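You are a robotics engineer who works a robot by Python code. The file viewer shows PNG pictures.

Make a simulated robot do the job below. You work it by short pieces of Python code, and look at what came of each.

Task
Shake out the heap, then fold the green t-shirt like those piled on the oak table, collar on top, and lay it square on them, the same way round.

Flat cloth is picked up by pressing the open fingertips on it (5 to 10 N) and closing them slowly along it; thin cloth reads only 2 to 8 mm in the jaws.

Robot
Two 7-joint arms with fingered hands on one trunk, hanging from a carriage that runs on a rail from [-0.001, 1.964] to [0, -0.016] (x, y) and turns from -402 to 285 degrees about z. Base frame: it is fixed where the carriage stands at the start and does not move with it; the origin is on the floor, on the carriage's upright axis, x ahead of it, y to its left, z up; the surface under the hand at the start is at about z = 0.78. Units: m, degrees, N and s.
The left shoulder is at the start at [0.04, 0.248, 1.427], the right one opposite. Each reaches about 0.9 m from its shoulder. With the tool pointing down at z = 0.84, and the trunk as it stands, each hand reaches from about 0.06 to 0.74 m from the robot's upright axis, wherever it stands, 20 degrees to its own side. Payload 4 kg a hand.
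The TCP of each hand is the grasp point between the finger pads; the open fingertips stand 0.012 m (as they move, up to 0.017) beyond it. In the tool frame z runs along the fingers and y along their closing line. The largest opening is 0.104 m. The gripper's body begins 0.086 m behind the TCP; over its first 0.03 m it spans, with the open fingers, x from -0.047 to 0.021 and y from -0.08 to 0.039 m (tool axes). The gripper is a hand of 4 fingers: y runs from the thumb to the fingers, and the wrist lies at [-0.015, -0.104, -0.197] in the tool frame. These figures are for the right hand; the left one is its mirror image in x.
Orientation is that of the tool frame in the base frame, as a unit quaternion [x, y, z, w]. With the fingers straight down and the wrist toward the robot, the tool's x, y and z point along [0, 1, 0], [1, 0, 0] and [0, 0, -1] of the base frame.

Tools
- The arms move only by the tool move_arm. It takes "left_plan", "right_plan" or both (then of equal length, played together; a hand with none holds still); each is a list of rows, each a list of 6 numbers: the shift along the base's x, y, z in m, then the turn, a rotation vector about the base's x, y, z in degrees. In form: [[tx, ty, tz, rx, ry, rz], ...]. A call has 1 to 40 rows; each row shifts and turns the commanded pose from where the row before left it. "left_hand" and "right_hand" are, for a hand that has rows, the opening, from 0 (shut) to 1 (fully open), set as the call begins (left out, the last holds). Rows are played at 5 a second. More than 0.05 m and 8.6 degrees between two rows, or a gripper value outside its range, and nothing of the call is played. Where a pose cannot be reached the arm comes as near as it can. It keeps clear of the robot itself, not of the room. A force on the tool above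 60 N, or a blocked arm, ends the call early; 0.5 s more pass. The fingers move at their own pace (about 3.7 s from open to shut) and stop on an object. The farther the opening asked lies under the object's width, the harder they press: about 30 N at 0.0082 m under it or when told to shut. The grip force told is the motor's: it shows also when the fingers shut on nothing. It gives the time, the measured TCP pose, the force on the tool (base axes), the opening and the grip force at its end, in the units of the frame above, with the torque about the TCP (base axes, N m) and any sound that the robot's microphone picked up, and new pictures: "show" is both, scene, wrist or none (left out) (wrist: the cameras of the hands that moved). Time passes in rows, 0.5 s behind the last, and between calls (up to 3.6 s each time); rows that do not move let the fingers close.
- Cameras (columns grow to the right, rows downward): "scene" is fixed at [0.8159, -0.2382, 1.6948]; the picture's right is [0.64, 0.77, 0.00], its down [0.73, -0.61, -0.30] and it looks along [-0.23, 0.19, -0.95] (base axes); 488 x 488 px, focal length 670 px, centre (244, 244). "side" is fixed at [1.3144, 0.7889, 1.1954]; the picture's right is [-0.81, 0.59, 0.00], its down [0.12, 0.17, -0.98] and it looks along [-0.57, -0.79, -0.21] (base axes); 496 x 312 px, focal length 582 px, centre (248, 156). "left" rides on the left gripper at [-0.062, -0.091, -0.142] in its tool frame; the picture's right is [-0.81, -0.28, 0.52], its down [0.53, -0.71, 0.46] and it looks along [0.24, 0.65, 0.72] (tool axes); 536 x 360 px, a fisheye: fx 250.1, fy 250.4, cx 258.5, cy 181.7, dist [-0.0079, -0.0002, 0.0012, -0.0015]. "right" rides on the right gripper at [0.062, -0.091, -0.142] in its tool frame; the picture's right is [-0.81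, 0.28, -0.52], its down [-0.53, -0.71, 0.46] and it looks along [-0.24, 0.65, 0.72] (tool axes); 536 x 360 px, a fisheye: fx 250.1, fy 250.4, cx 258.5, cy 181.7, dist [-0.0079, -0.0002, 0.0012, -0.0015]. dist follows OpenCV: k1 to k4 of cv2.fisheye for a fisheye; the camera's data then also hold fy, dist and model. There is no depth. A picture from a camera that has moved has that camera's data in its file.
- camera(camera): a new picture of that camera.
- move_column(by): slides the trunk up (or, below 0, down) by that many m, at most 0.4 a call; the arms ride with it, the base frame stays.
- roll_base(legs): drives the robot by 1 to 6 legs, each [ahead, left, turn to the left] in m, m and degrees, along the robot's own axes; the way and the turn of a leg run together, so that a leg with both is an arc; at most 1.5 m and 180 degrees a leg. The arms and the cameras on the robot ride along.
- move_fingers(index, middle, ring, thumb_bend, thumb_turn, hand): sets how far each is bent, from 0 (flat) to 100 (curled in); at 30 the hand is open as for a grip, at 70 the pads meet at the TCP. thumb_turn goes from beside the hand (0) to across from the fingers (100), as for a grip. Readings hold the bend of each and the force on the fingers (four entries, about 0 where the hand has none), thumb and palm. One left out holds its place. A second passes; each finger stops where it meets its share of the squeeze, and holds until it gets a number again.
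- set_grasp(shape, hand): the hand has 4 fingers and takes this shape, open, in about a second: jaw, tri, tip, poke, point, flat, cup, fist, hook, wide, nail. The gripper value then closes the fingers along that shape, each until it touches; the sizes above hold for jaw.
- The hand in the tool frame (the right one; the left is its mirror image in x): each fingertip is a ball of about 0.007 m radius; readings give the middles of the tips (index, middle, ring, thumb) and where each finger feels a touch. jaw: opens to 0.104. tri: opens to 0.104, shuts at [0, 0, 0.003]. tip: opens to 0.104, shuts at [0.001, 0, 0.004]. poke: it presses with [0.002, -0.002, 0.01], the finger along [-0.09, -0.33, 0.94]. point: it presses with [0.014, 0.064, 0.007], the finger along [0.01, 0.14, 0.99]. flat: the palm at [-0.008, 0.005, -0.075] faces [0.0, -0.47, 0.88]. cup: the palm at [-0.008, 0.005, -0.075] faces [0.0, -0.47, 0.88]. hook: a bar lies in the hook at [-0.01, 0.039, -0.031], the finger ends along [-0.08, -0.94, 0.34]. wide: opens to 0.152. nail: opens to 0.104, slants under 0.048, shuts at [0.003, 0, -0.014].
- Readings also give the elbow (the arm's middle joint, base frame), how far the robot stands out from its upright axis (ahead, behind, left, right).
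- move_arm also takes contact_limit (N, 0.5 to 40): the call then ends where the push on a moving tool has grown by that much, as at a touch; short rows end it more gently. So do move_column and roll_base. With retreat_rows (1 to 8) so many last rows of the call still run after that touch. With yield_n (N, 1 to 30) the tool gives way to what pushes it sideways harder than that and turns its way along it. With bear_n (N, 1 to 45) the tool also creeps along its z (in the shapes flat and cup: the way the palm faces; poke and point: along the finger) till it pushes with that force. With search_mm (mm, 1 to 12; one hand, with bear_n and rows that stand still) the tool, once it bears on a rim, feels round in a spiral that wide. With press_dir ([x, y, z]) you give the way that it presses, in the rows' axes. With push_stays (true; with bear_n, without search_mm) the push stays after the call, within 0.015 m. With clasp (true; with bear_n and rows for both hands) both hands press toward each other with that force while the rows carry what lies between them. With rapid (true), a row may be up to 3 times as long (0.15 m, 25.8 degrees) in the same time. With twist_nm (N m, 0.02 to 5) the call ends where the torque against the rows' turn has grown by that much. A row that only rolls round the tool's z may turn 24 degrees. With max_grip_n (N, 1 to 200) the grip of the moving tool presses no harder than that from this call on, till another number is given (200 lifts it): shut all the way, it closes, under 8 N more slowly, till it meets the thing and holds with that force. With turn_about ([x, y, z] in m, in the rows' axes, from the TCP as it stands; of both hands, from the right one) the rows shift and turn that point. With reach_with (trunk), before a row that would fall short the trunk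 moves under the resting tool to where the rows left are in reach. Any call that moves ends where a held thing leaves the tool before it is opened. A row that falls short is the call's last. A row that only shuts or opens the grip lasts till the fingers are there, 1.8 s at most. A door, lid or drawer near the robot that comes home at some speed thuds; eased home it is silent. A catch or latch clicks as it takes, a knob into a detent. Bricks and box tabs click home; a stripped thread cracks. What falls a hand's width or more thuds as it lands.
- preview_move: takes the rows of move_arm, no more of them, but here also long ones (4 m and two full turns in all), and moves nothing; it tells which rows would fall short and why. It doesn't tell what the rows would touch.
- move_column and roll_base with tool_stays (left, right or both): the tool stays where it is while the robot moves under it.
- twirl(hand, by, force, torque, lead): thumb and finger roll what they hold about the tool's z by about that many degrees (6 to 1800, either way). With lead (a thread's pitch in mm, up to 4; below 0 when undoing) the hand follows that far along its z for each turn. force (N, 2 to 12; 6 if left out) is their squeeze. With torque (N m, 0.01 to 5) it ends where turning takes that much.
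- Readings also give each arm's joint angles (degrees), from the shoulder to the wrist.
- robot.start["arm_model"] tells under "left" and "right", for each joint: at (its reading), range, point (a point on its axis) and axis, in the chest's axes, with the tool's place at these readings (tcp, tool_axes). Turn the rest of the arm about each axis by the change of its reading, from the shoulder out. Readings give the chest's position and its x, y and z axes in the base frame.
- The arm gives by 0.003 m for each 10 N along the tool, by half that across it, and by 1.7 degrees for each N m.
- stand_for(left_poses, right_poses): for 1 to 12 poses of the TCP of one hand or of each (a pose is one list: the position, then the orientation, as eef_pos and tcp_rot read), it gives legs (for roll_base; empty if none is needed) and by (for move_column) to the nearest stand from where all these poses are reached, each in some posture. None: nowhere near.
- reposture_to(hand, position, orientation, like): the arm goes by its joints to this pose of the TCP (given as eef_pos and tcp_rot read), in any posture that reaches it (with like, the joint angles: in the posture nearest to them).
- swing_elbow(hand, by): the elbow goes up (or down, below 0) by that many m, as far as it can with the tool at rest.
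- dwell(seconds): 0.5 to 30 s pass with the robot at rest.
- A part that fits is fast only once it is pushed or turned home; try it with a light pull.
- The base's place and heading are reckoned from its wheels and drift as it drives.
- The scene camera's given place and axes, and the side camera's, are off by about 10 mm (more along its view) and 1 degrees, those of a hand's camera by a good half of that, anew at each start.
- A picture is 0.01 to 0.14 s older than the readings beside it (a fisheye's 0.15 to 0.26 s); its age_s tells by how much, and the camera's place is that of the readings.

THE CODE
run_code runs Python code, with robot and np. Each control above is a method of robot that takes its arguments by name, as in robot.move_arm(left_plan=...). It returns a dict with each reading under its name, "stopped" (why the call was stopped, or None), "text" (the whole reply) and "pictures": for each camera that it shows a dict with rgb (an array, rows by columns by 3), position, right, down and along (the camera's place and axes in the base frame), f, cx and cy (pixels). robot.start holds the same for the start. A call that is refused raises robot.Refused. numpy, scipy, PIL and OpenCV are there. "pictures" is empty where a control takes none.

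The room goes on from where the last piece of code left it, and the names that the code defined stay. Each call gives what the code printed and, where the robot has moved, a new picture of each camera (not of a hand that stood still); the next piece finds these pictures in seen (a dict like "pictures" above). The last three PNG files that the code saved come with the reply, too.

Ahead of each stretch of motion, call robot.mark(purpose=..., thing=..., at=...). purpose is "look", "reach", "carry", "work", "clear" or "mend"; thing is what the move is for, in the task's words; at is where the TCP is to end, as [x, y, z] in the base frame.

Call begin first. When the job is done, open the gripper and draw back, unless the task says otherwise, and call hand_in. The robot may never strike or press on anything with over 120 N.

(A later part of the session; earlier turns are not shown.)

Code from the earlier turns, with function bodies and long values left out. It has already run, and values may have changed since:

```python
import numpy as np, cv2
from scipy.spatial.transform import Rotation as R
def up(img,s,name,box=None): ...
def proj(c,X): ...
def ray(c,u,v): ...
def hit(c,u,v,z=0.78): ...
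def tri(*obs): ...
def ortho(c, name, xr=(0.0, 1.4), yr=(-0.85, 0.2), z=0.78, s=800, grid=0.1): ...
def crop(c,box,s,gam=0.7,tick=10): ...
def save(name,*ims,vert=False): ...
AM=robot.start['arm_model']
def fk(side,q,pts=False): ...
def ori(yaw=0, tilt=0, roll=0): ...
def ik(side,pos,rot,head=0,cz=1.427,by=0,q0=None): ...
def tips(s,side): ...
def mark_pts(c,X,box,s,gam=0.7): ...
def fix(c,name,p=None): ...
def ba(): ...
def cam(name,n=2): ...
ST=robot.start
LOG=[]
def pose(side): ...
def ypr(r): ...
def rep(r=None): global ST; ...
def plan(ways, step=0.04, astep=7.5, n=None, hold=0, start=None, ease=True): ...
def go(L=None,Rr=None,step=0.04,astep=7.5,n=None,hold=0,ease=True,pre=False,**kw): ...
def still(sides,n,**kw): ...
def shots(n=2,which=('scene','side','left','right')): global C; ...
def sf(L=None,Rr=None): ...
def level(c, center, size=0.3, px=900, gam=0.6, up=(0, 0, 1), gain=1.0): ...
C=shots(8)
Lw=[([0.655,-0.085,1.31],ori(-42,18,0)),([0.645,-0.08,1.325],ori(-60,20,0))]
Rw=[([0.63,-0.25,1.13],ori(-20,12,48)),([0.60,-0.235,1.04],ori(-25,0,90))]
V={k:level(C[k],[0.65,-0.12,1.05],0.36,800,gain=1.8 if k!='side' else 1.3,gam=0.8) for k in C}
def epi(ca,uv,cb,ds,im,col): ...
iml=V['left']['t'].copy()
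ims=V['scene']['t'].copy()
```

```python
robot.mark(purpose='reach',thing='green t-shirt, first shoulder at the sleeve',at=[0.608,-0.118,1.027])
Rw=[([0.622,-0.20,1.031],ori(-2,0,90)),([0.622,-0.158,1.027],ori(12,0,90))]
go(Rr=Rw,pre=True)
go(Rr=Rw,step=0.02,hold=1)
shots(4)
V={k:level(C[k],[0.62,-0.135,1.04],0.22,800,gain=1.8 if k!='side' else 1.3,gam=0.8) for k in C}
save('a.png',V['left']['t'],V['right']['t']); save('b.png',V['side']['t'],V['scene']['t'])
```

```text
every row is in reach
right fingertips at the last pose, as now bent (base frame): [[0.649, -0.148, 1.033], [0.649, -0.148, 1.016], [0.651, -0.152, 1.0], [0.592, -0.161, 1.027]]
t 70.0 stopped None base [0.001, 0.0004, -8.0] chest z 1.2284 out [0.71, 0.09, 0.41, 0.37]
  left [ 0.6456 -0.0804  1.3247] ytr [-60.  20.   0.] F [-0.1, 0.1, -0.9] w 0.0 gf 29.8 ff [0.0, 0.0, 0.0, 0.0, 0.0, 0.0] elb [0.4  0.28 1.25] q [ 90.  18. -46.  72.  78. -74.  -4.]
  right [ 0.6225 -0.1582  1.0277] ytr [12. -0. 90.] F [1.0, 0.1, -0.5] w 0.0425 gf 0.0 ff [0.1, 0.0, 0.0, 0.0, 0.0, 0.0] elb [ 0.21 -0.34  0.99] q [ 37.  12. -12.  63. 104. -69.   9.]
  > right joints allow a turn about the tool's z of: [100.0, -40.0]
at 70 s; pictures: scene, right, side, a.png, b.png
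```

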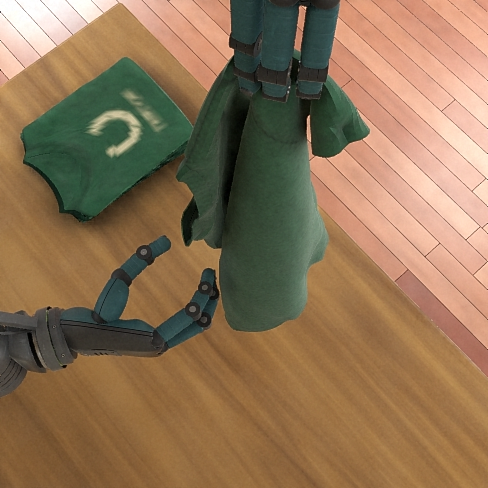

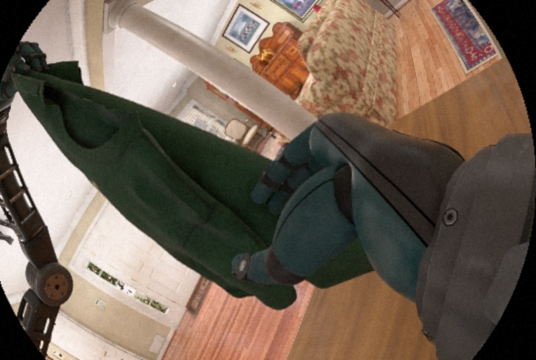

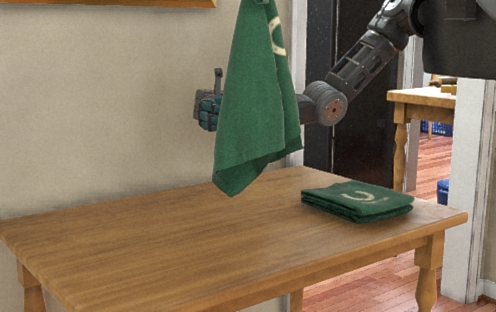

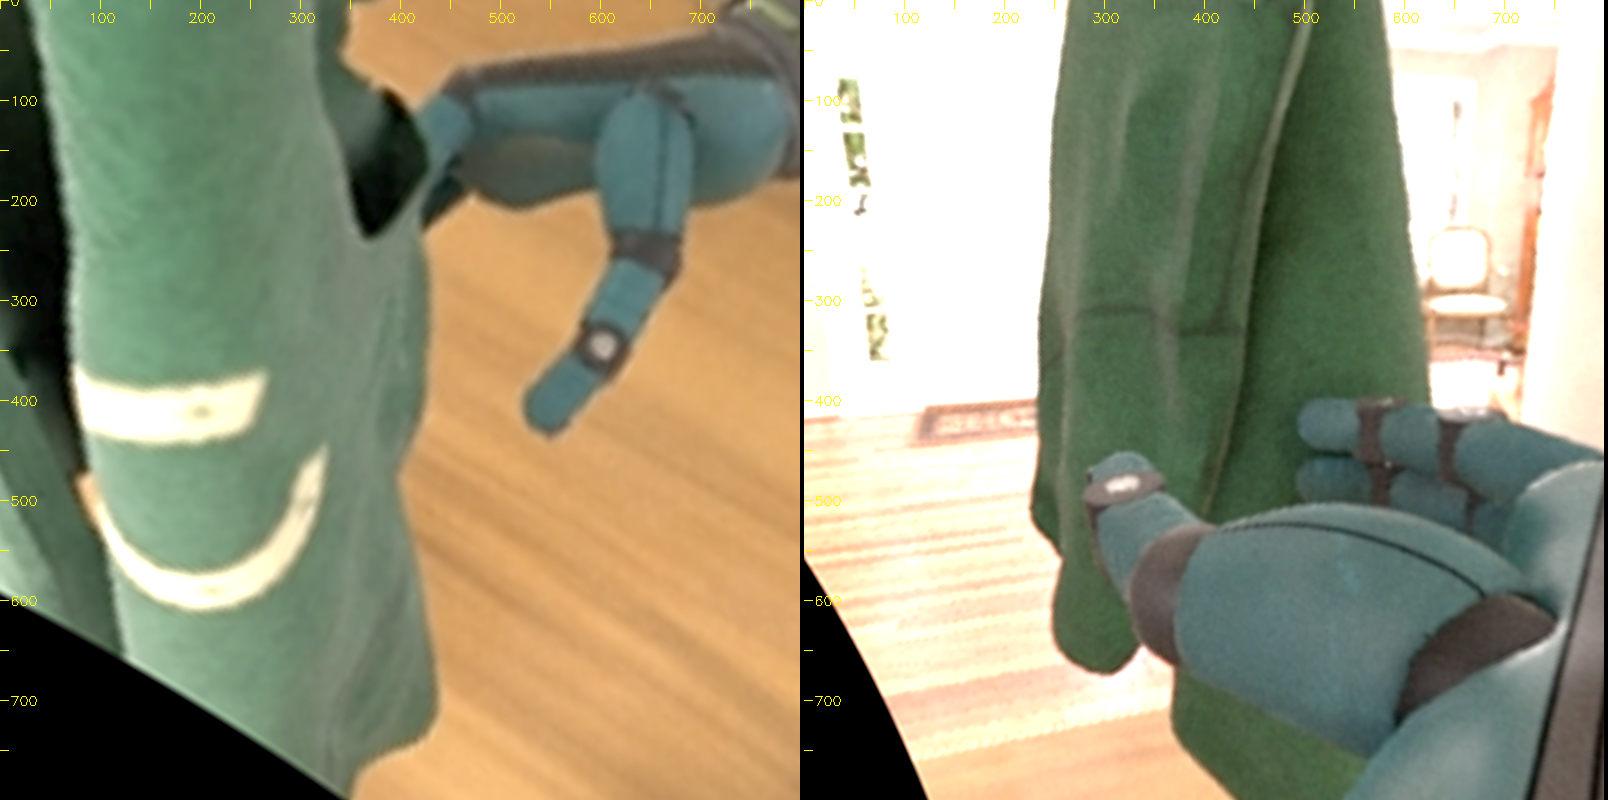

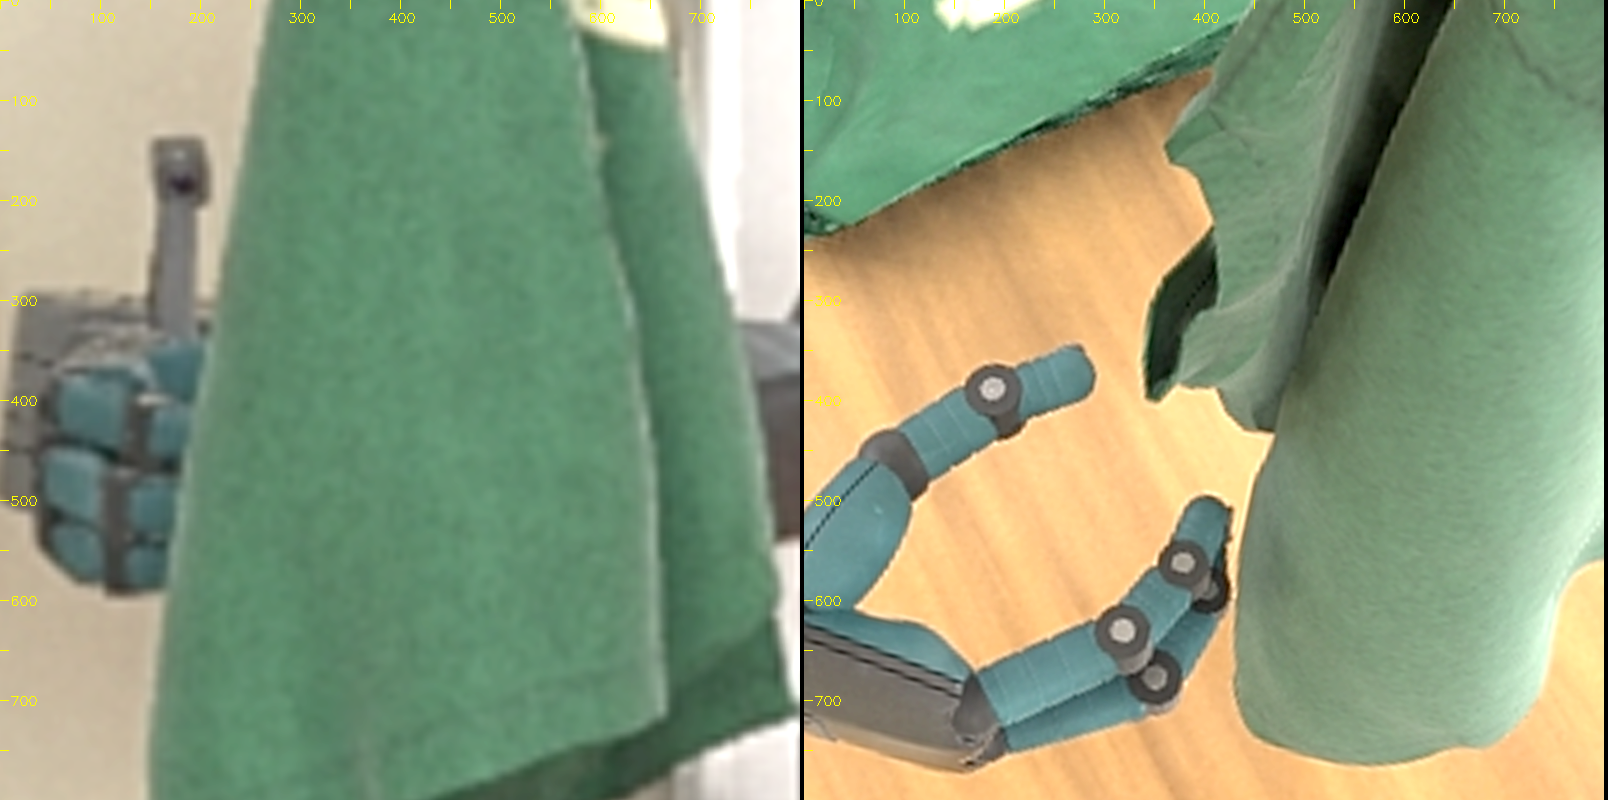

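```python
def rr(p1,p2,c,uv):
    d1=np.array(p2)-p1; d1/=np.linalg.norm(d1); d2=ray(c,*uv); A=np.array([d1,-d2]).T; t=np.linalg.lstsq(A,c['position']-p1,rcond=None)[0]
    return np.array(p1)+d1*t[0], c['position']+d2*t[1]
print(rr([0.614,-0.148,1.061],[0.64,-0.118,1.055],V['right'],(441,330)))
print(rr([0.605,-0.15,1.033],[0.63,-0.12,1.021],V['right'],(427,440)))
print(tri((V['right'],441,330),(V['left'],428,385)),tri((V['right'],441,330),(V['scene'],425,420)))
print([hit(V['scene'],u,v,1.03) for u,v in [(430,425),(465,435),(440,600),(500,340)]])
```

```text
(array([ 0.6363, -0.1222,  1.0558]), array([ 0.6364, -0.1221,  1.0568]))
(array([ 0.6352, -0.1137,  1.0185]), array([ 0.6355, -0.1132,  1.0205]))
(array([ 0.6208, -0.1401,  1.0573]), [array([-32.4,  10.7]), array([-19.9, -27. ])]) (array([ 0.6327, -0.1344,  1.0585]), [array([2.8, 1. ]), array([-0.3, -3.1])])
[array([ 0.6275, -0.1296,  1.03  ]), array([ 0.6347, -0.1224,  1.03  ]), array([ 0.6727, -0.1511,  1.03  ]), array([ 0.6148, -0.1002,  1.03  ])]
at 70 s; pictures: none, as the robot has not moved
```

```python
go(Rr=[([0.621,-0.133,1.026],None),([0.615,-0.109,1.025],ori(15,0,90))],step=0.012,hold=1,right_hand=0.37)
shots(4)
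V={k:level(C[k],[0.62,-0.12,1.04],0.2,800,gain=1.8 if k!='side' else 1.3,gam=0.8) for k in C}
save('a.png',V['left']['t'],V['right']['t']); save('b.png',V['scene']['t'])
```

```text
t 71.9 stopped None base [0.001, 0.0004, -8.0] chest z 1.2279 out [0.7, 0.09, 0.41, 0.37]
  left [ 0.6455 -0.0802  1.3246] ytr [-60.  20.   0.] F [-0.5, 0.0, -0.7] w 0.0 gf 29.9 ff [0.0, 0.0, 0.0, 0.0, 0.1, 0.0] elb [0.4  0.28 1.25] q [ 90.  18. -46.  72.  78. -74.  -4.]
  right [ 0.6141 -0.1086  1.0243] ytr [15.  0. 90.] F [1.1, 0.3, -0.2] w 0.0375 gf 0.1 ff [0.0, 0.0, 0.0, 0.0, 0.0, 0.0] elb [ 0.21 -0.33  0.99] q [ 37.  11. -17.  65. 105. -65.   9.]
  > right joints allow a turn about the tool's z of: [100.0, -50.0]
at 72 s; pictures: scene, right, side, a.png, b.png
```

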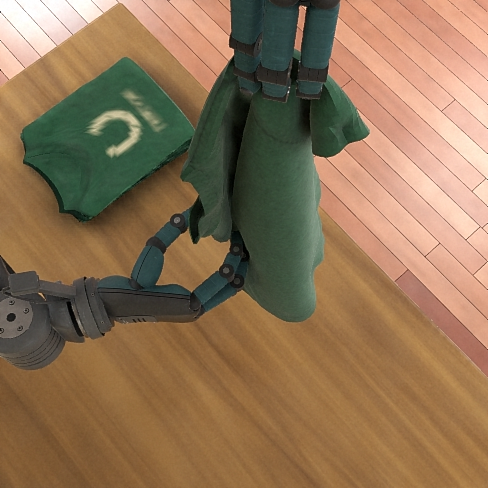

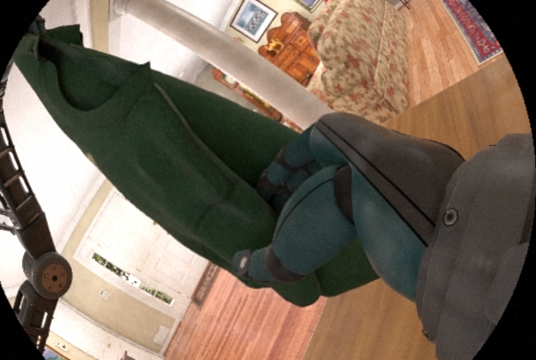

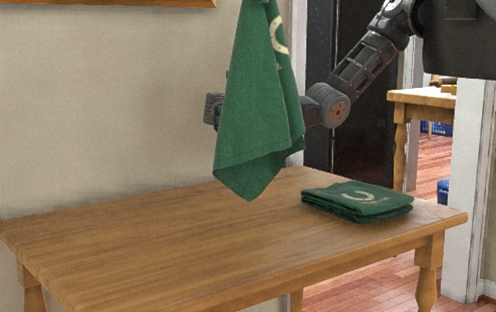

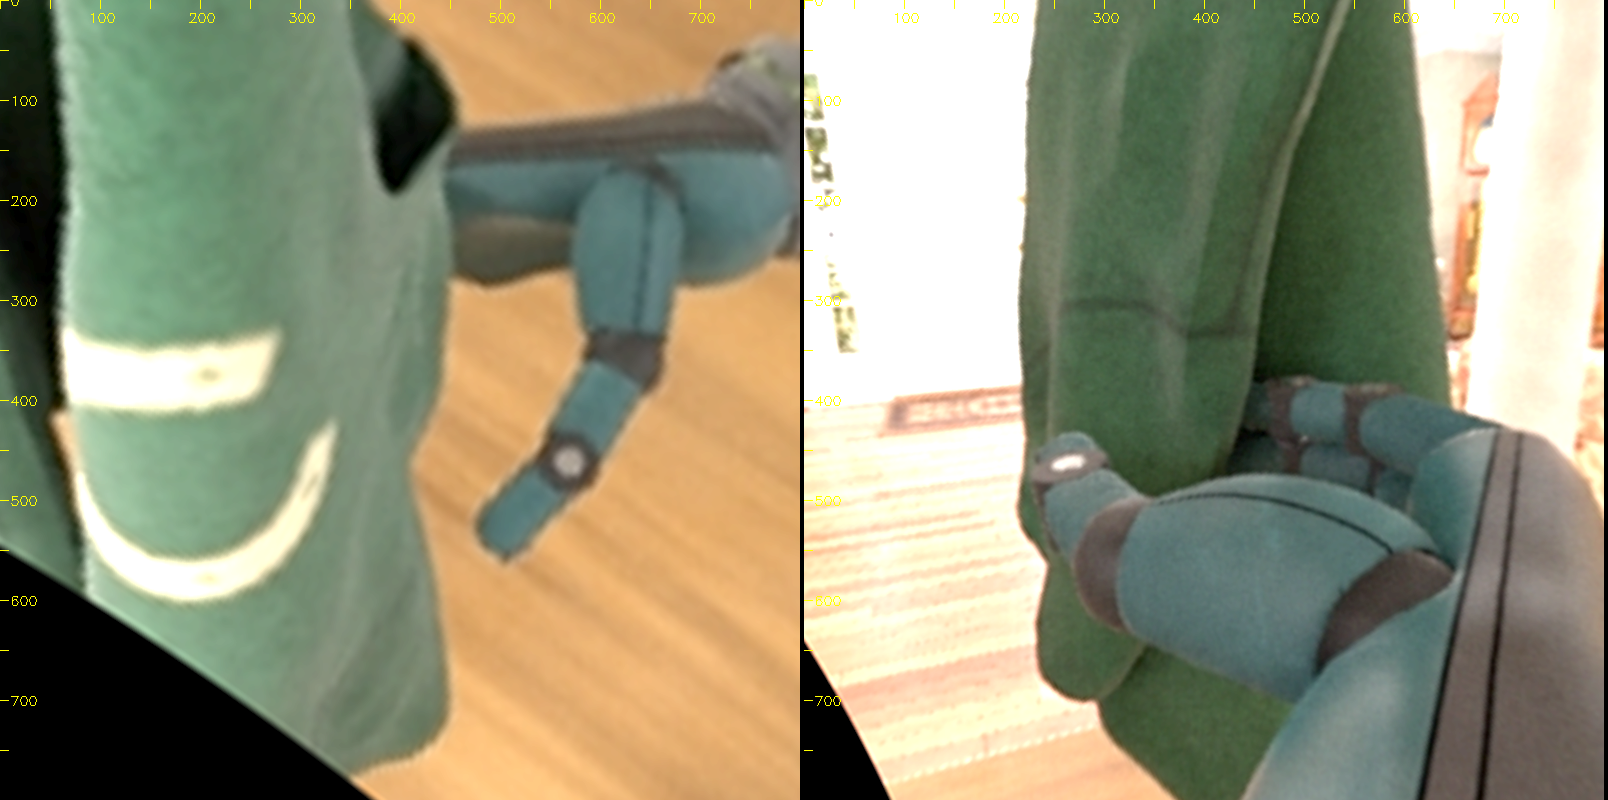

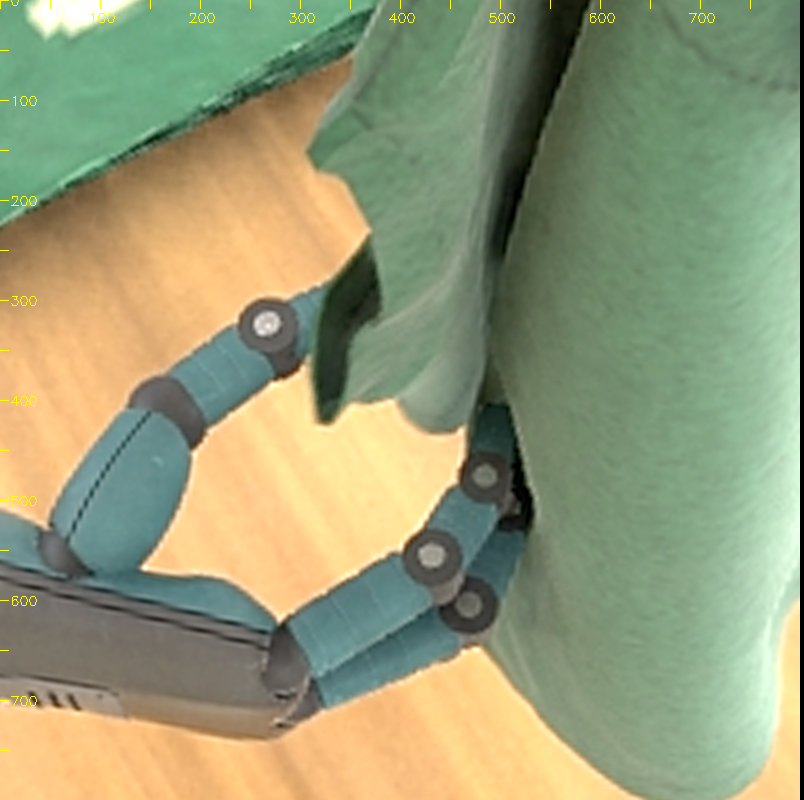

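```python
go(Rr=[([0.612,-0.096,1.026],None)],step=0.005,right_hand=0.22)
shots(3)
V={k:level(C[k],[0.62,-0.11,1.04],0.2,800,gain=1.8 if k!='side' else 1.3,gam=0.8) for k in C}
save('a.png',V['scene']['t'],V['right']['t'])
```

```text
t 73.7 stopped None base [0.001, 0.0004, -7.9] chest z 1.2279 out [0.7, 0.09, 0.41, 0.36]
  left [ 0.6456 -0.0802  1.3245] ytr [-60.  20.   0.] F [-0.5, -0.1, -0.9] w 0.0 gf 30.3 ff [0.0, 0.0, 0.0, 0.0, 0.0, 0.0] elb [0.4  0.28 1.25] q [ 90.  18. -46.  72.  78. -74.  -4.]
  right [ 0.6122 -0.0965  1.0259] ytr [15.  0. 90.] F [0.9, -0.1, -0.1] w 0.0205 gf 0.1 ff [0.0, 0.1, 0.0, 0.1, 0.0, 0.0] elb [ 0.21 -0.33  0.98] q [ 36.  10. -18.  66. 104. -64.  10.]
  > right joints allow a turn about the tool's z of: [100.0, -50.0]
at 74 s; pictures: scene, right, side, a.png
```

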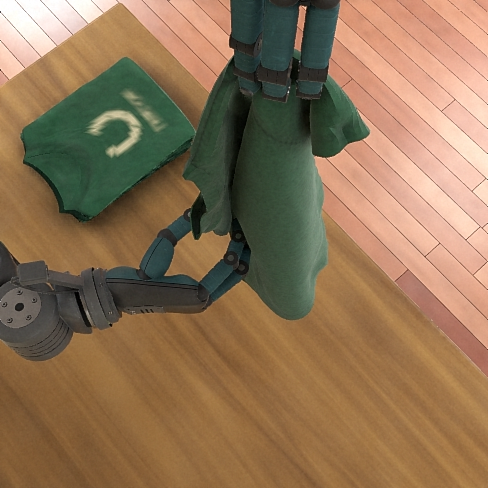

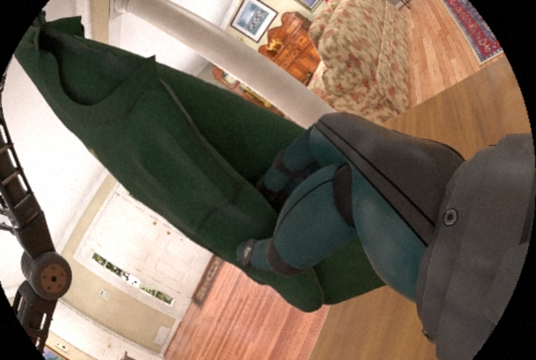

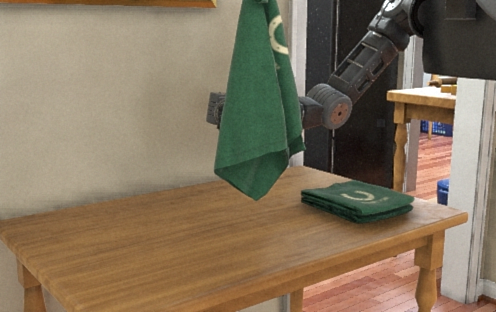

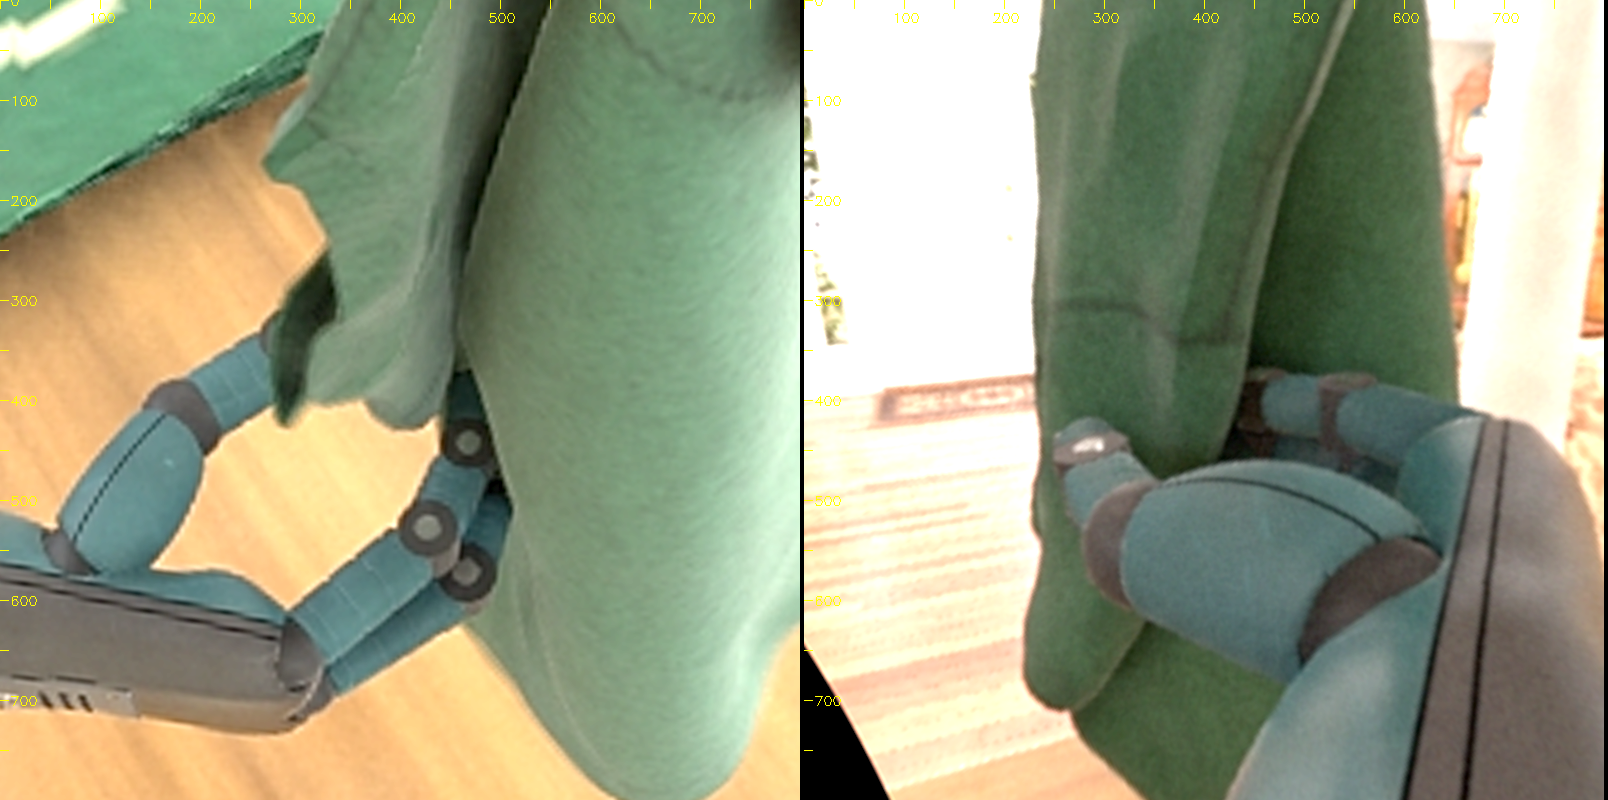

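```python
still(['right'],5,right_hand=0.0)
print(ST['right_fingertips'])
shots(3)
V={k:level(C[k],[0.62,-0.11,1.04],0.2,800,gain=1.8 if k!='side' else 1.3,gam=0.8) for k in C}
save('a.png',V['scene']['t'],V['right']['t'])
```

```text
t 76.8 stopped None base [0.001, 0.0004, -7.9] chest z 1.2279 out [0.7, 0.09, 0.41, 0.36]
  left [ 0.6456 -0.0802  1.3246] ytr [-60.  20.   0.] F [-0.5, 0.0, -0.8] w 0.0 gf 30.1 ff [0.0, 0.0, 0.0, 0.0, 0.0, 0.0] elb [0.4  0.28 1.25] q [ 90.  18. -46.  72.  78. -74.  -4.]
  right [ 0.6124 -0.0965  1.0262] ytr [15.  0. 90.] F [1.0, -0.1, -0.1] w 0.0 gf 30.5 ff [0.1, 0.1, 0.0, 0.1, 0.1, 0.0] elb [ 0.21 -0.33  0.99] q [ 36.  10. -18.  66. 104. -64.  10.]
  > right joints allow a turn about the tool's z of: [100.0, -50.0]
[[0.0066, 0.0055, 0.0057], [-0.0128, 0.0008, 0.0046], [-0.0268, -0.0002, -0.0001], [0.001, -0.0053, 0.0033]]
at 77 s; pictures: scene, right, side, a.png
```

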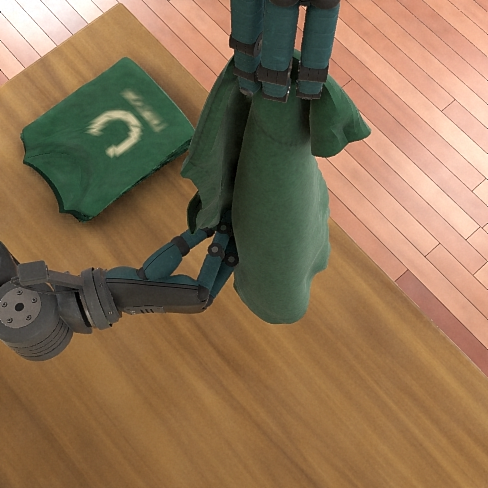

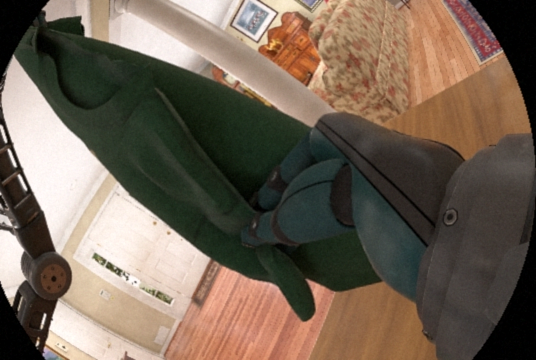

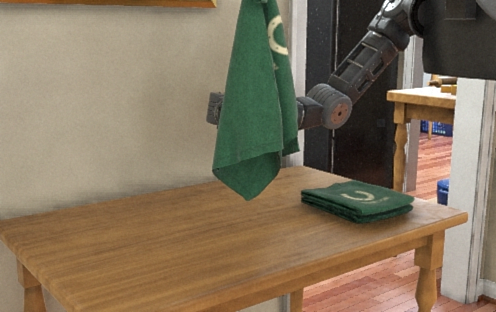

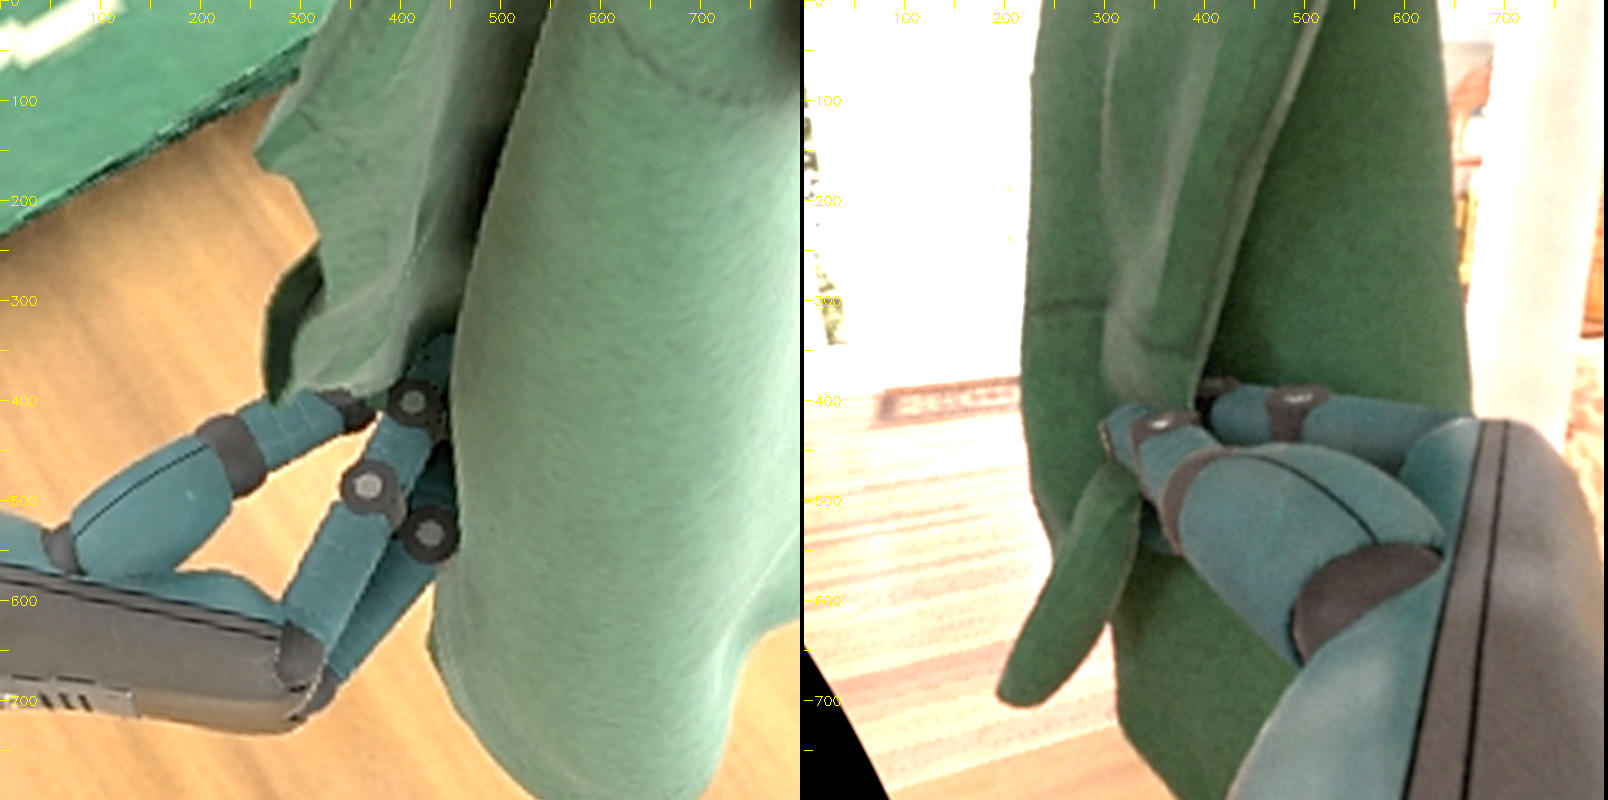

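```python
qL=np.array(ST['left_joint angles']);qR=np.array([60,15,-45,100,0,-90,50.])
def d_(a): return np.array([np.cos(np.radians(a)),np.sin(np.radians(a)),0])
ax=80
cend=np.array([0.66,-0.01,0.80])
for head,by in [(-24,0),(-28,0.06),(-34,0.1)]:
  for cz in [1.2]:
    print('head',head,by,cz)
    ql,qr=qL,qR
    for s,z,yl,yr,t in [(0.33,1.17,-65,-62,35),(0.2,1.0,-70,-58,30),(0.0,0.80,-75,-50,25)]:
        c=cend-d_(ax)*s; c[2]=z
        a=ik('left',c+0.148*d_(ax-90),ori(yl,t,0),head,cz,by,q0=ql); b=ik('right',c-0.148*d_(ax-90),ori(yr,t-10,30),head,cz,by,q0=qr); ql,qr=a[2],b[2]
        print('   ',a,b)
```

```text
head -24 0 1.2
    (0.0, 0.0, array([ 85.,   0., -46.,  31.,  76., -39., -29.]), array([0.43, 0.06, 1.19])) (0.0, 0.0, array([  48.,   13.,  -38.,  128.,  -12., -111.,   70.]), array([ 0.14, -0.4 ,  1.  ]))
    (0.0, 0.0, array([ 64.,  17., -41.,  47.,  86., -44., -46.]), array([0.44, 0.16, 1.08])) (0.0, 0.0, array([  34.,    8.,  -58.,  118.,  -25., -100.,   88.]), array([ 0.11, -0.34,  0.94]))
    (0.007, 2.1, array([ 61.,  18., -26.,  10., 101., -58., -97.]), array([0.44, 0.18, 1.07])) (0.0, 0.0, array([ 27., -12., -74.,  77., -35., -79., 111.]), array([ 0.11, -0.22,  0.93]))
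head -28 0.06 1.2
    (0.005, 1.0, array([ 92.,  -8., -42.,  11.,  81., -34., -40.]), array([0.4 , 0.05, 1.23])) (0.0, 0.0, array([  47.,   16.,  -33.,  124.,   -5., -103.,   68.]), array([ 0.1 , -0.36,  1.  ]))
    (0.0, 0.0, array([ 67.,  14., -42.,  42.,  84., -41., -44.]), array([0.45, 0.17, 1.09])) (0.0, 0.0, array([ 33.,  11., -53., 119., -20., -93.,  84.]), array([ 0.07, -0.3 ,  0.94]))
    (0.004, 1.2, array([ 61.,  18., -25.,  10., 101., -55., -95.]), array([0.45, 0.2 , 1.07])) (0.0, 0.0, array([ 25.,  -7., -71.,  83., -33., -74., 106.]), array([ 0.08, -0.19,  0.92]))
head -34 0.1 1.2
    (0.005, 1.0, array([ 92.,  -4., -43.,  11.,  79., -32., -36.]), array([0.41, 0.07, 1.23])) (0.0, 0.0, array([ 49.,  14., -33., 117.,  -1., -95.,  66.]), array([ 0.07, -0.33,  1.01]))
    (0.0, 0.0, array([ 66.,  20., -43.,  46.,  82., -38., -38.]), array([0.47, 0.19, 1.09])) (0.0, 0.0, array([ 34.,  10., -51., 115., -16., -86.,  81.]), array([ 0.04, -0.26,  0.94]))
    (0.0, 0.0, array([ 53.,  25., -25.,  25., 101., -52., -86.]), array([0.45, 0.24, 1.04])) (0.0, 0.0, array([ 25.,  -7., -70.,  83., -32., -69., 101.]), array([ 0.05, -0.15,  0.92]))
at 77 s; pictures: none, as the robot has not moved
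```

```python
robot.mark(purpose='work',thing='green t-shirt, spread it by the shoulders',at=[0.54,-0.215,1.26])
Lw=[([0.675,-0.06,1.31],ori(-57,22,0)),([0.715,-0.04,1.285],ori(-52,26,-4)),([0.755,-0.03,1.26],ori(-48,30,-8))]
Rw=[([0.575,-0.145,1.06],ori(-5,5,70)),([0.545,-0.195,1.14],ori(-25,12,50)),([0.54,-0.215,1.26],ori(-44,22,28))]
for a,b in zip(Lw,Rw): print(np.linalg.norm(np.subtract(a[0],b[0])))
go(L=Lw,Rr=Rw,pre=True)
go(L=Lw,Rr=Rw,step=0.03,hold=3)
shots(2)
V={k:level(C[k],[0.65,-0.12,1.06],0.6,800,gain=1.6 if k!='side' else 1.3,gam=0.8) for k in C}
save('a.png',V['left']['t'],V['right']['t']); save('b.png',V['side']['t'])
```

```text
0.28235615806991005
0.27193749281774293
0.28363709207365667
every row is in reach
left fingertips at the last pose, as now bent (base frame): [[0.754, -0.04, 1.259], [0.766, -0.027, 1.255], [0.777, -0.013, 1.257], [0.753, -0.029, 1.256]]
right fingertips at the last pose, as now bent (base frame): [[0.55, -0.213, 1.262], [0.537, -0.224, 1.252], [0.526, -0.235, 1.249], [0.539, -0.21, 1.256]]
t 80.4 stopped stopped in row 10 (right hand): the arm was blocked; the commanded pose is now the measured one base [0.001, 0.0003, -7.9] chest z 1.2279 out [0.76, 0.09, 0.43, 0.49]
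  left [ 0.7117 -0.041   1.2874] ytr [-52.  26.  -4.] F [-0.6, -0.2, -0.2] w 0.0 gf 30.3 ff [0.0, 0.0, 0.0, 0.0, 0.1, 0.1] elb [0.39 0.3  1.22] q [ 84.  21. -44.  68.  76. -65.  -7.]
  right [ 0.5453 -0.1912  1.1348] ytr [-23.  11.  52.] F [0.8, 0.0, -0.8] w 0.0 gf 29.6 ff [0.1, 0.1, 0.0, 0.1, 0.1, 0.0] elb [ 0.14 -0.43  0.99] q [ 28.  32. -17. 126.  36. -68.  70.]
  > left joints allow a turn about the tool's z of: [40.0, -120.0] | right joints allow a turn about the tool's z of: [110.0, -220.0] | the right forearm leant on something, up to 25 N | stops so far: 1 | stopped in row 10 (right hand): the arm was blocked; the commanded pose is now the measured one
at 81 s; pictures: scene, right, left, side, a.png, b.png
```

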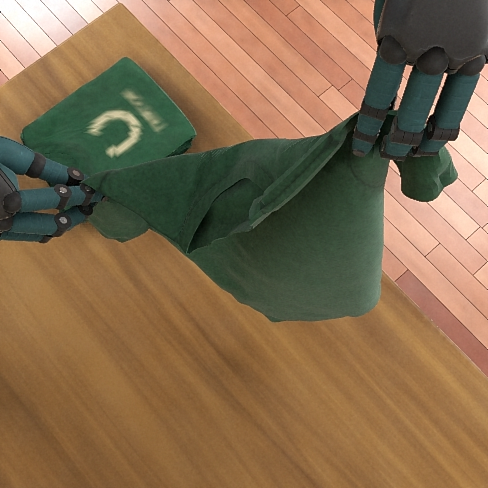

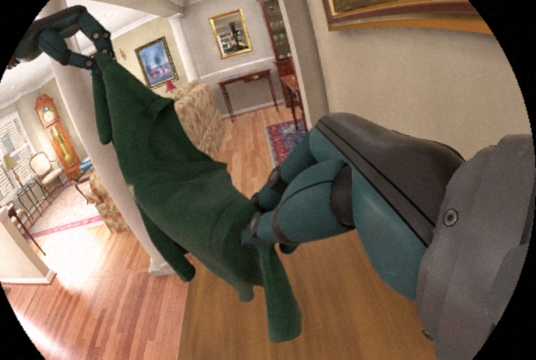

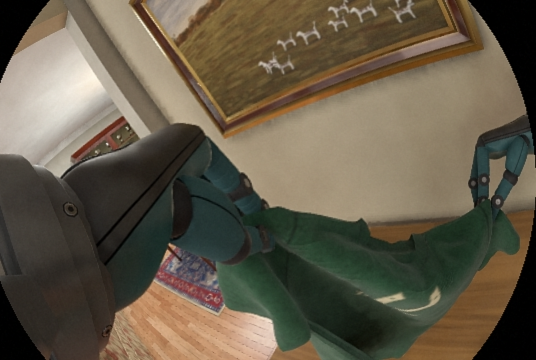

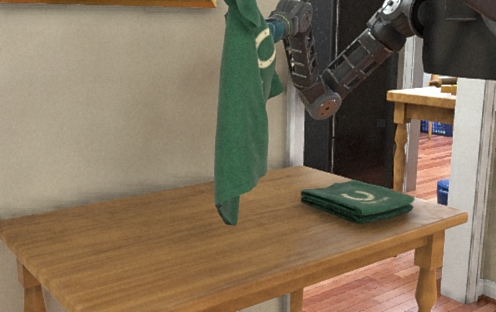

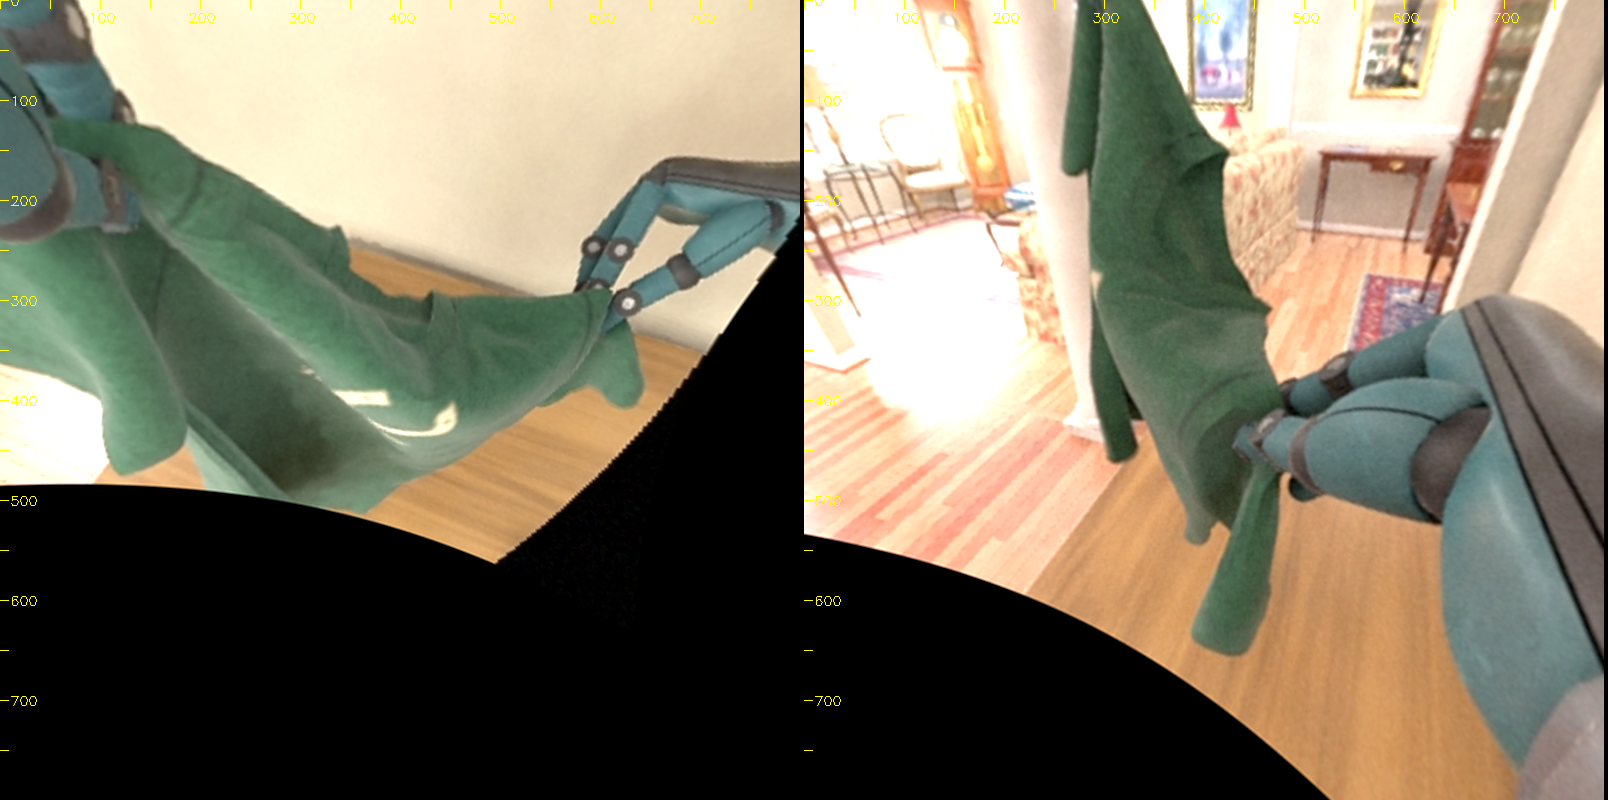

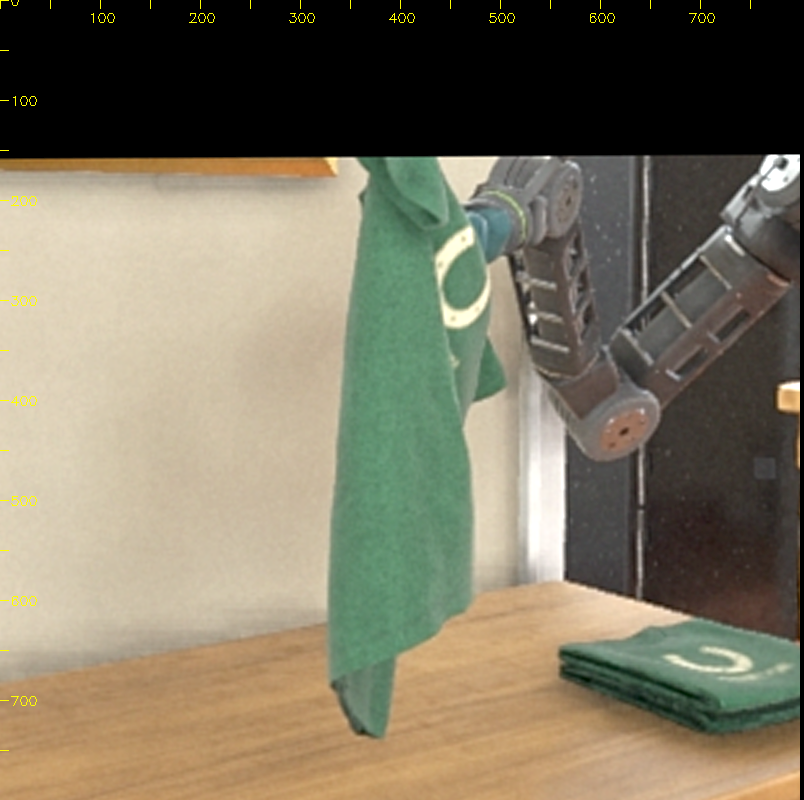

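```python
def state(side,s=None):
    s=s or ST
    return np.array(s[side+'_joint angles'],float),s['robot x, y, heading'][2],s['chest position'][2],s['robot x, y, heading'][1]
def world(side,q,head,cz,by):
    a,b,pts=fk(side,q,True); Rh=R.from_euler('z',head,degrees=True); o=np.array([0,by,cz])
    return Rh.apply(a)+o,Rh*R.from_matrix(b),Rh.apply(pts)+o
def sim(side,rows,q,head,cz,by,k=0.0):
    q=np.array(q,float); p,r,_=world(side,q,head,cz,by); lo,hi=np.array(AM[side]['range']).T; out=[]; qh=np.array(AM['right']['at'])
    for row in rows:
        p=p+row[:3]; r=R.from_rotvec(np.radians(row[3:]))*r
        for it in range(4):
            a,b,_=world(side,q,head,cz,by); e=np.r_[p-a,(r*b.inv()).as_rotvec()*0.2]; J=np.zeros((6,7))
            for j in range(7):
                dq=q.copy(); dq[j]+=0.1; a2,b2,_=world(side,dq,head,cz,by); J[:,j]=np.r_[a2-a,(b2*b.inv()).as_rotvec()*0.2]/0.1
            Ji=J.T@np.linalg.inv(J@J.T+1e-9*np.eye(6))
            q=np.clip(q+np.clip(Ji@e,-15,15)+((np.eye(7)-Ji@J)@(qh-q)*k if it==0 else 0),lo+2,hi-2)
        a,b,pts=world(side,q,head,cz,by); out.append((q.copy(),pts[3],pts[5],np.linalg.norm(p-a)))
    return out
prev=LOG[-2]
pl=plan({'left':Lw,'right':Rw},0.03,7.5,start={s:(np.array(prev[s+'_eef_pos']),R.from_quat(prev[s+'_tcp_rot'])) for s in ['left','right']})
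for k in [0,0.03,0.1]:
    o=sim('right',np.array(pl['right_plan']),*state('right',prev),k=k)
    print(k,[(x[0].round(),x[1].round(2)) for x in o[8:11]])
print(ST['right_joint angles'],ST['right_elbow'])
print(hit(C['side'],300,166), [ (C['side']['position']+ray(C['side'],u,100)*(-0.5-C['side']['position'][1])/ray(C['side'],u,100)[1]).round(3) for u in (289,297,305)])
```

```text
0 [(array([ 32.,  36., -21., 127.,  33., -70.,  76.]), array([ 0.15, -0.45,  1.02])), (array([ 39.,  35., -24., 128.,  28., -80.,  79.]), array([ 0.17, -0.45,  1.03])), (array([ 46.,  33., -28., 128.,  24., -90.,  80.]), array([ 0.2 , -0.45,  1.05]))]
0.03 [(array([ 30.,  30., -17., 127.,  31., -73.,  70.]), array([ 0.15, -0.42,  0.99])), (array([ 36.,  28., -20., 128.,  25., -83.,  73.]), array([ 0.18, -0.42,  1.01])), (array([ 43.,  27., -24., 128.,  20., -93.,  74.]), array([ 0.21, -0.42,  1.03]))]
0.1 [(array([ 27.,  20., -12., 127.,  28., -78.,  62.]), array([ 0.16, -0.38,  0.97])), (array([ 33.,  19., -15., 128.,  21., -86.,  65.]), array([ 0.18, -0.38,  0.98])), (array([ 39.,  18., -19., 128.,  14., -95.,  66.]), array([ 0.21, -0.37,  1.01]))]
[28.1, 31.5, -17.2, 125.6, 35.6, -67.7, 69.9] [0.14, -0.434, 0.9928]
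[ 0.1483 -0.5021  0.78  ] [array([ 0.2  , -0.5  ,  0.986]), array([ 0.168, -0.5  ,  0.984]), array([ 0.136, -0.5  ,  0.982])]
at 81 s; pictures: none, as the robot has not moved
```

```python
robot.mark(purpose='mend',thing='right elbow, clear of the door frame',at=list(pose('right')[0]))
rep(robot.swing_elbow(hand='right',by=-0.04))
def check(L=None,Rr=None,step=0.04,astep=7.5,pre=True,pl=None):
    ways={}
    if L is not None: ways['left']=L
    if Rr is not None: ways['right']=Rr
    pl=pl or plan(ways,step,astep)
    for s in ['left','right']:
        if s+'_plan' not in pl: continue
        o=sim(s,np.array(pl[s+'_plan']),*state(s))
        E=np.array([x[1] for x in o]); W=np.array([x[2] for x in o])
        print(s,'rows',len(o),'elbow min y %.3f min z %.3f | wrist min y %.3f min z %.3f | err %.3f'%(E[:,1].min(),E[:,2].min(),W[:,1].min(),W[:,2].min(),max(x[3] for x in o)),'end q',o[-1][0].round(),'elbow',E[-1].round(2))
    if pre: print(robot.preview_move(**pl)['text'].split('\n')[0])
Lw=[([0.74,-0.02,1.27],ori(-50,28,-6)),([0.76,-0.01,1.26],ori(-48,30,-8))]
Rw=[([0.535,-0.195,1.20],ori(-35,17,38)),([0.54,-0.20,1.26],ori(-44,22,28))]
for a,b in zip(Lw,Rw): print(np.linalg.norm(np.subtract(a[0],b[0])))
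check(Lw,Rw,0.03)
```

```text
t 82.3 stopped None base [0.001, 0.0004, -8.0] chest z 1.2281 out [0.76, 0.09, 0.43, 0.39]
  left [ 0.7115 -0.0411  1.2872] ytr [-52.  26.  -4.] F [-0.2, -0.3, -0.5] w 0.0 gf 30.2 ff [0.1, 0.1, 0.0, 0.0, 0.1, 0.0] elb [0.39 0.3  1.22] q [ 84.  21. -44.  68.  76. -65.  -7.]
  right [ 0.5452 -0.1911  1.1345] ytr [-23.  11.  52.] F [0.9, -0.1, -0.3] w 0.0 gf 30.4 ff [0.0, 0.0, 0.1, 0.0, 0.0, 0.1] elb [ 0.15 -0.35  0.95] q [ 24.  15.  -8. 126.  30. -76.  56.]
  > stops so far: 1
0.27847800631288644
0.2906888370749727
left rows 6 elbow min y 0.297 min z 1.200 | wrist min y 0.124 min z 1.375 | err 0.000 end q [ 80.  21. -40.  60.  79. -60. -15.] elbow [0.39 0.3  1.2 ]
right rows 6 elbow min y -0.356 min z 0.959 | wrist min y -0.281 min z 1.239 | err 0.008 end q [  58.   13.  -30.  121.   -1. -113.   65.] elbow [ 0.28 -0.35  1.08]
every row is in reach
at 83 s; pictures: scene, side
```

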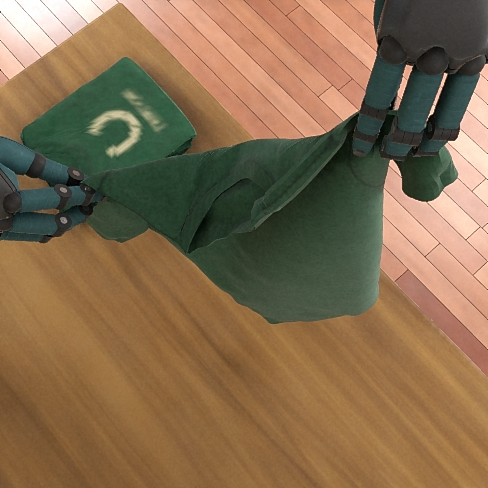

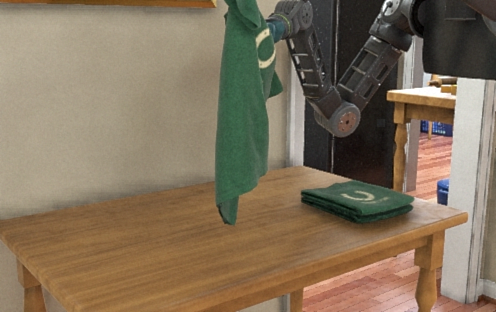

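```python
robot.mark(purpose='work',thing='green t-shirt, spread it by the shoulders',at=[0.54,-0.20,1.24])
Lw=[([0.74,-0.02,1.26],ori(-50,30,-6)),([0.762,-0.008,1.24],ori(-48,33,-8))]
Rw=[([0.535,-0.195,1.19],ori(-33,22,40)),([0.54,-0.20,1.24],ori(-42,31,28))]
check(Lw,Rw,0.03,pre=False)
go(L=Lw,Rr=Rw,step=0.03,hold=3)
shots(2)
V={k:level(C[k],[0.65,-0.10,1.06],0.6,800,gain=1.6 if k!='side' else 1.3,gam=0.8) for k in C}
save('a.png',V['left']['t'],V['right']['t']); save('b.png',V['side']['t'])
```

```text
left rows 7 elbow min y 0.298 min z 1.177 | wrist min y 0.124 min z 1.346 | err 0.000 end q [ 76.  23. -39.  64.  80. -56. -17.] elbow [0.39 0.31 1.18]
right rows 7 elbow min y -0.359 min z 0.957 | wrist min y -0.283 min z 1.235 | err 0.000 end q [  51.   15.  -32.  126.   -9. -106.   61.] elbow [ 0.26 -0.35  1.05]
t 85.0 stopped None base [0.001, 0.0004, -8.0] chest z 1.2281 out [0.8, 0.09, 0.44, 0.38]
  left [ 0.7623 -0.0079  1.2397] ytr [-48.  33.  -8.] F [-0.6, -0.2, -0.1] w 0.0 gf 30.7 ff [0.0, 0.0, 0.1, 0.0, 0.0, 0.1] elb [0.39 0.3  1.18] q [ 76.  23. -38.  64.  80. -56. -17.]
  right [ 0.5399 -0.1997  1.2402] ytr [-42.  31.  28.] F [0.5, 0.3, -1.0] w 0.0 gf 29.8 ff [0.0, 0.0, 0.0, 0.0, 0.0, 0.0] elb [ 0.26 -0.35  1.04] q [  50.   14.  -32.  126.  -10. -106.   61.]
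  > left joints allow a turn about the tool's z of: [40.0, -130.0] | right joints allow a turn about the tool's z of: [40.0, -270.0] | stops so far: 1
at 86 s; pictures: scene, right, left, side, a.png, b.png
```

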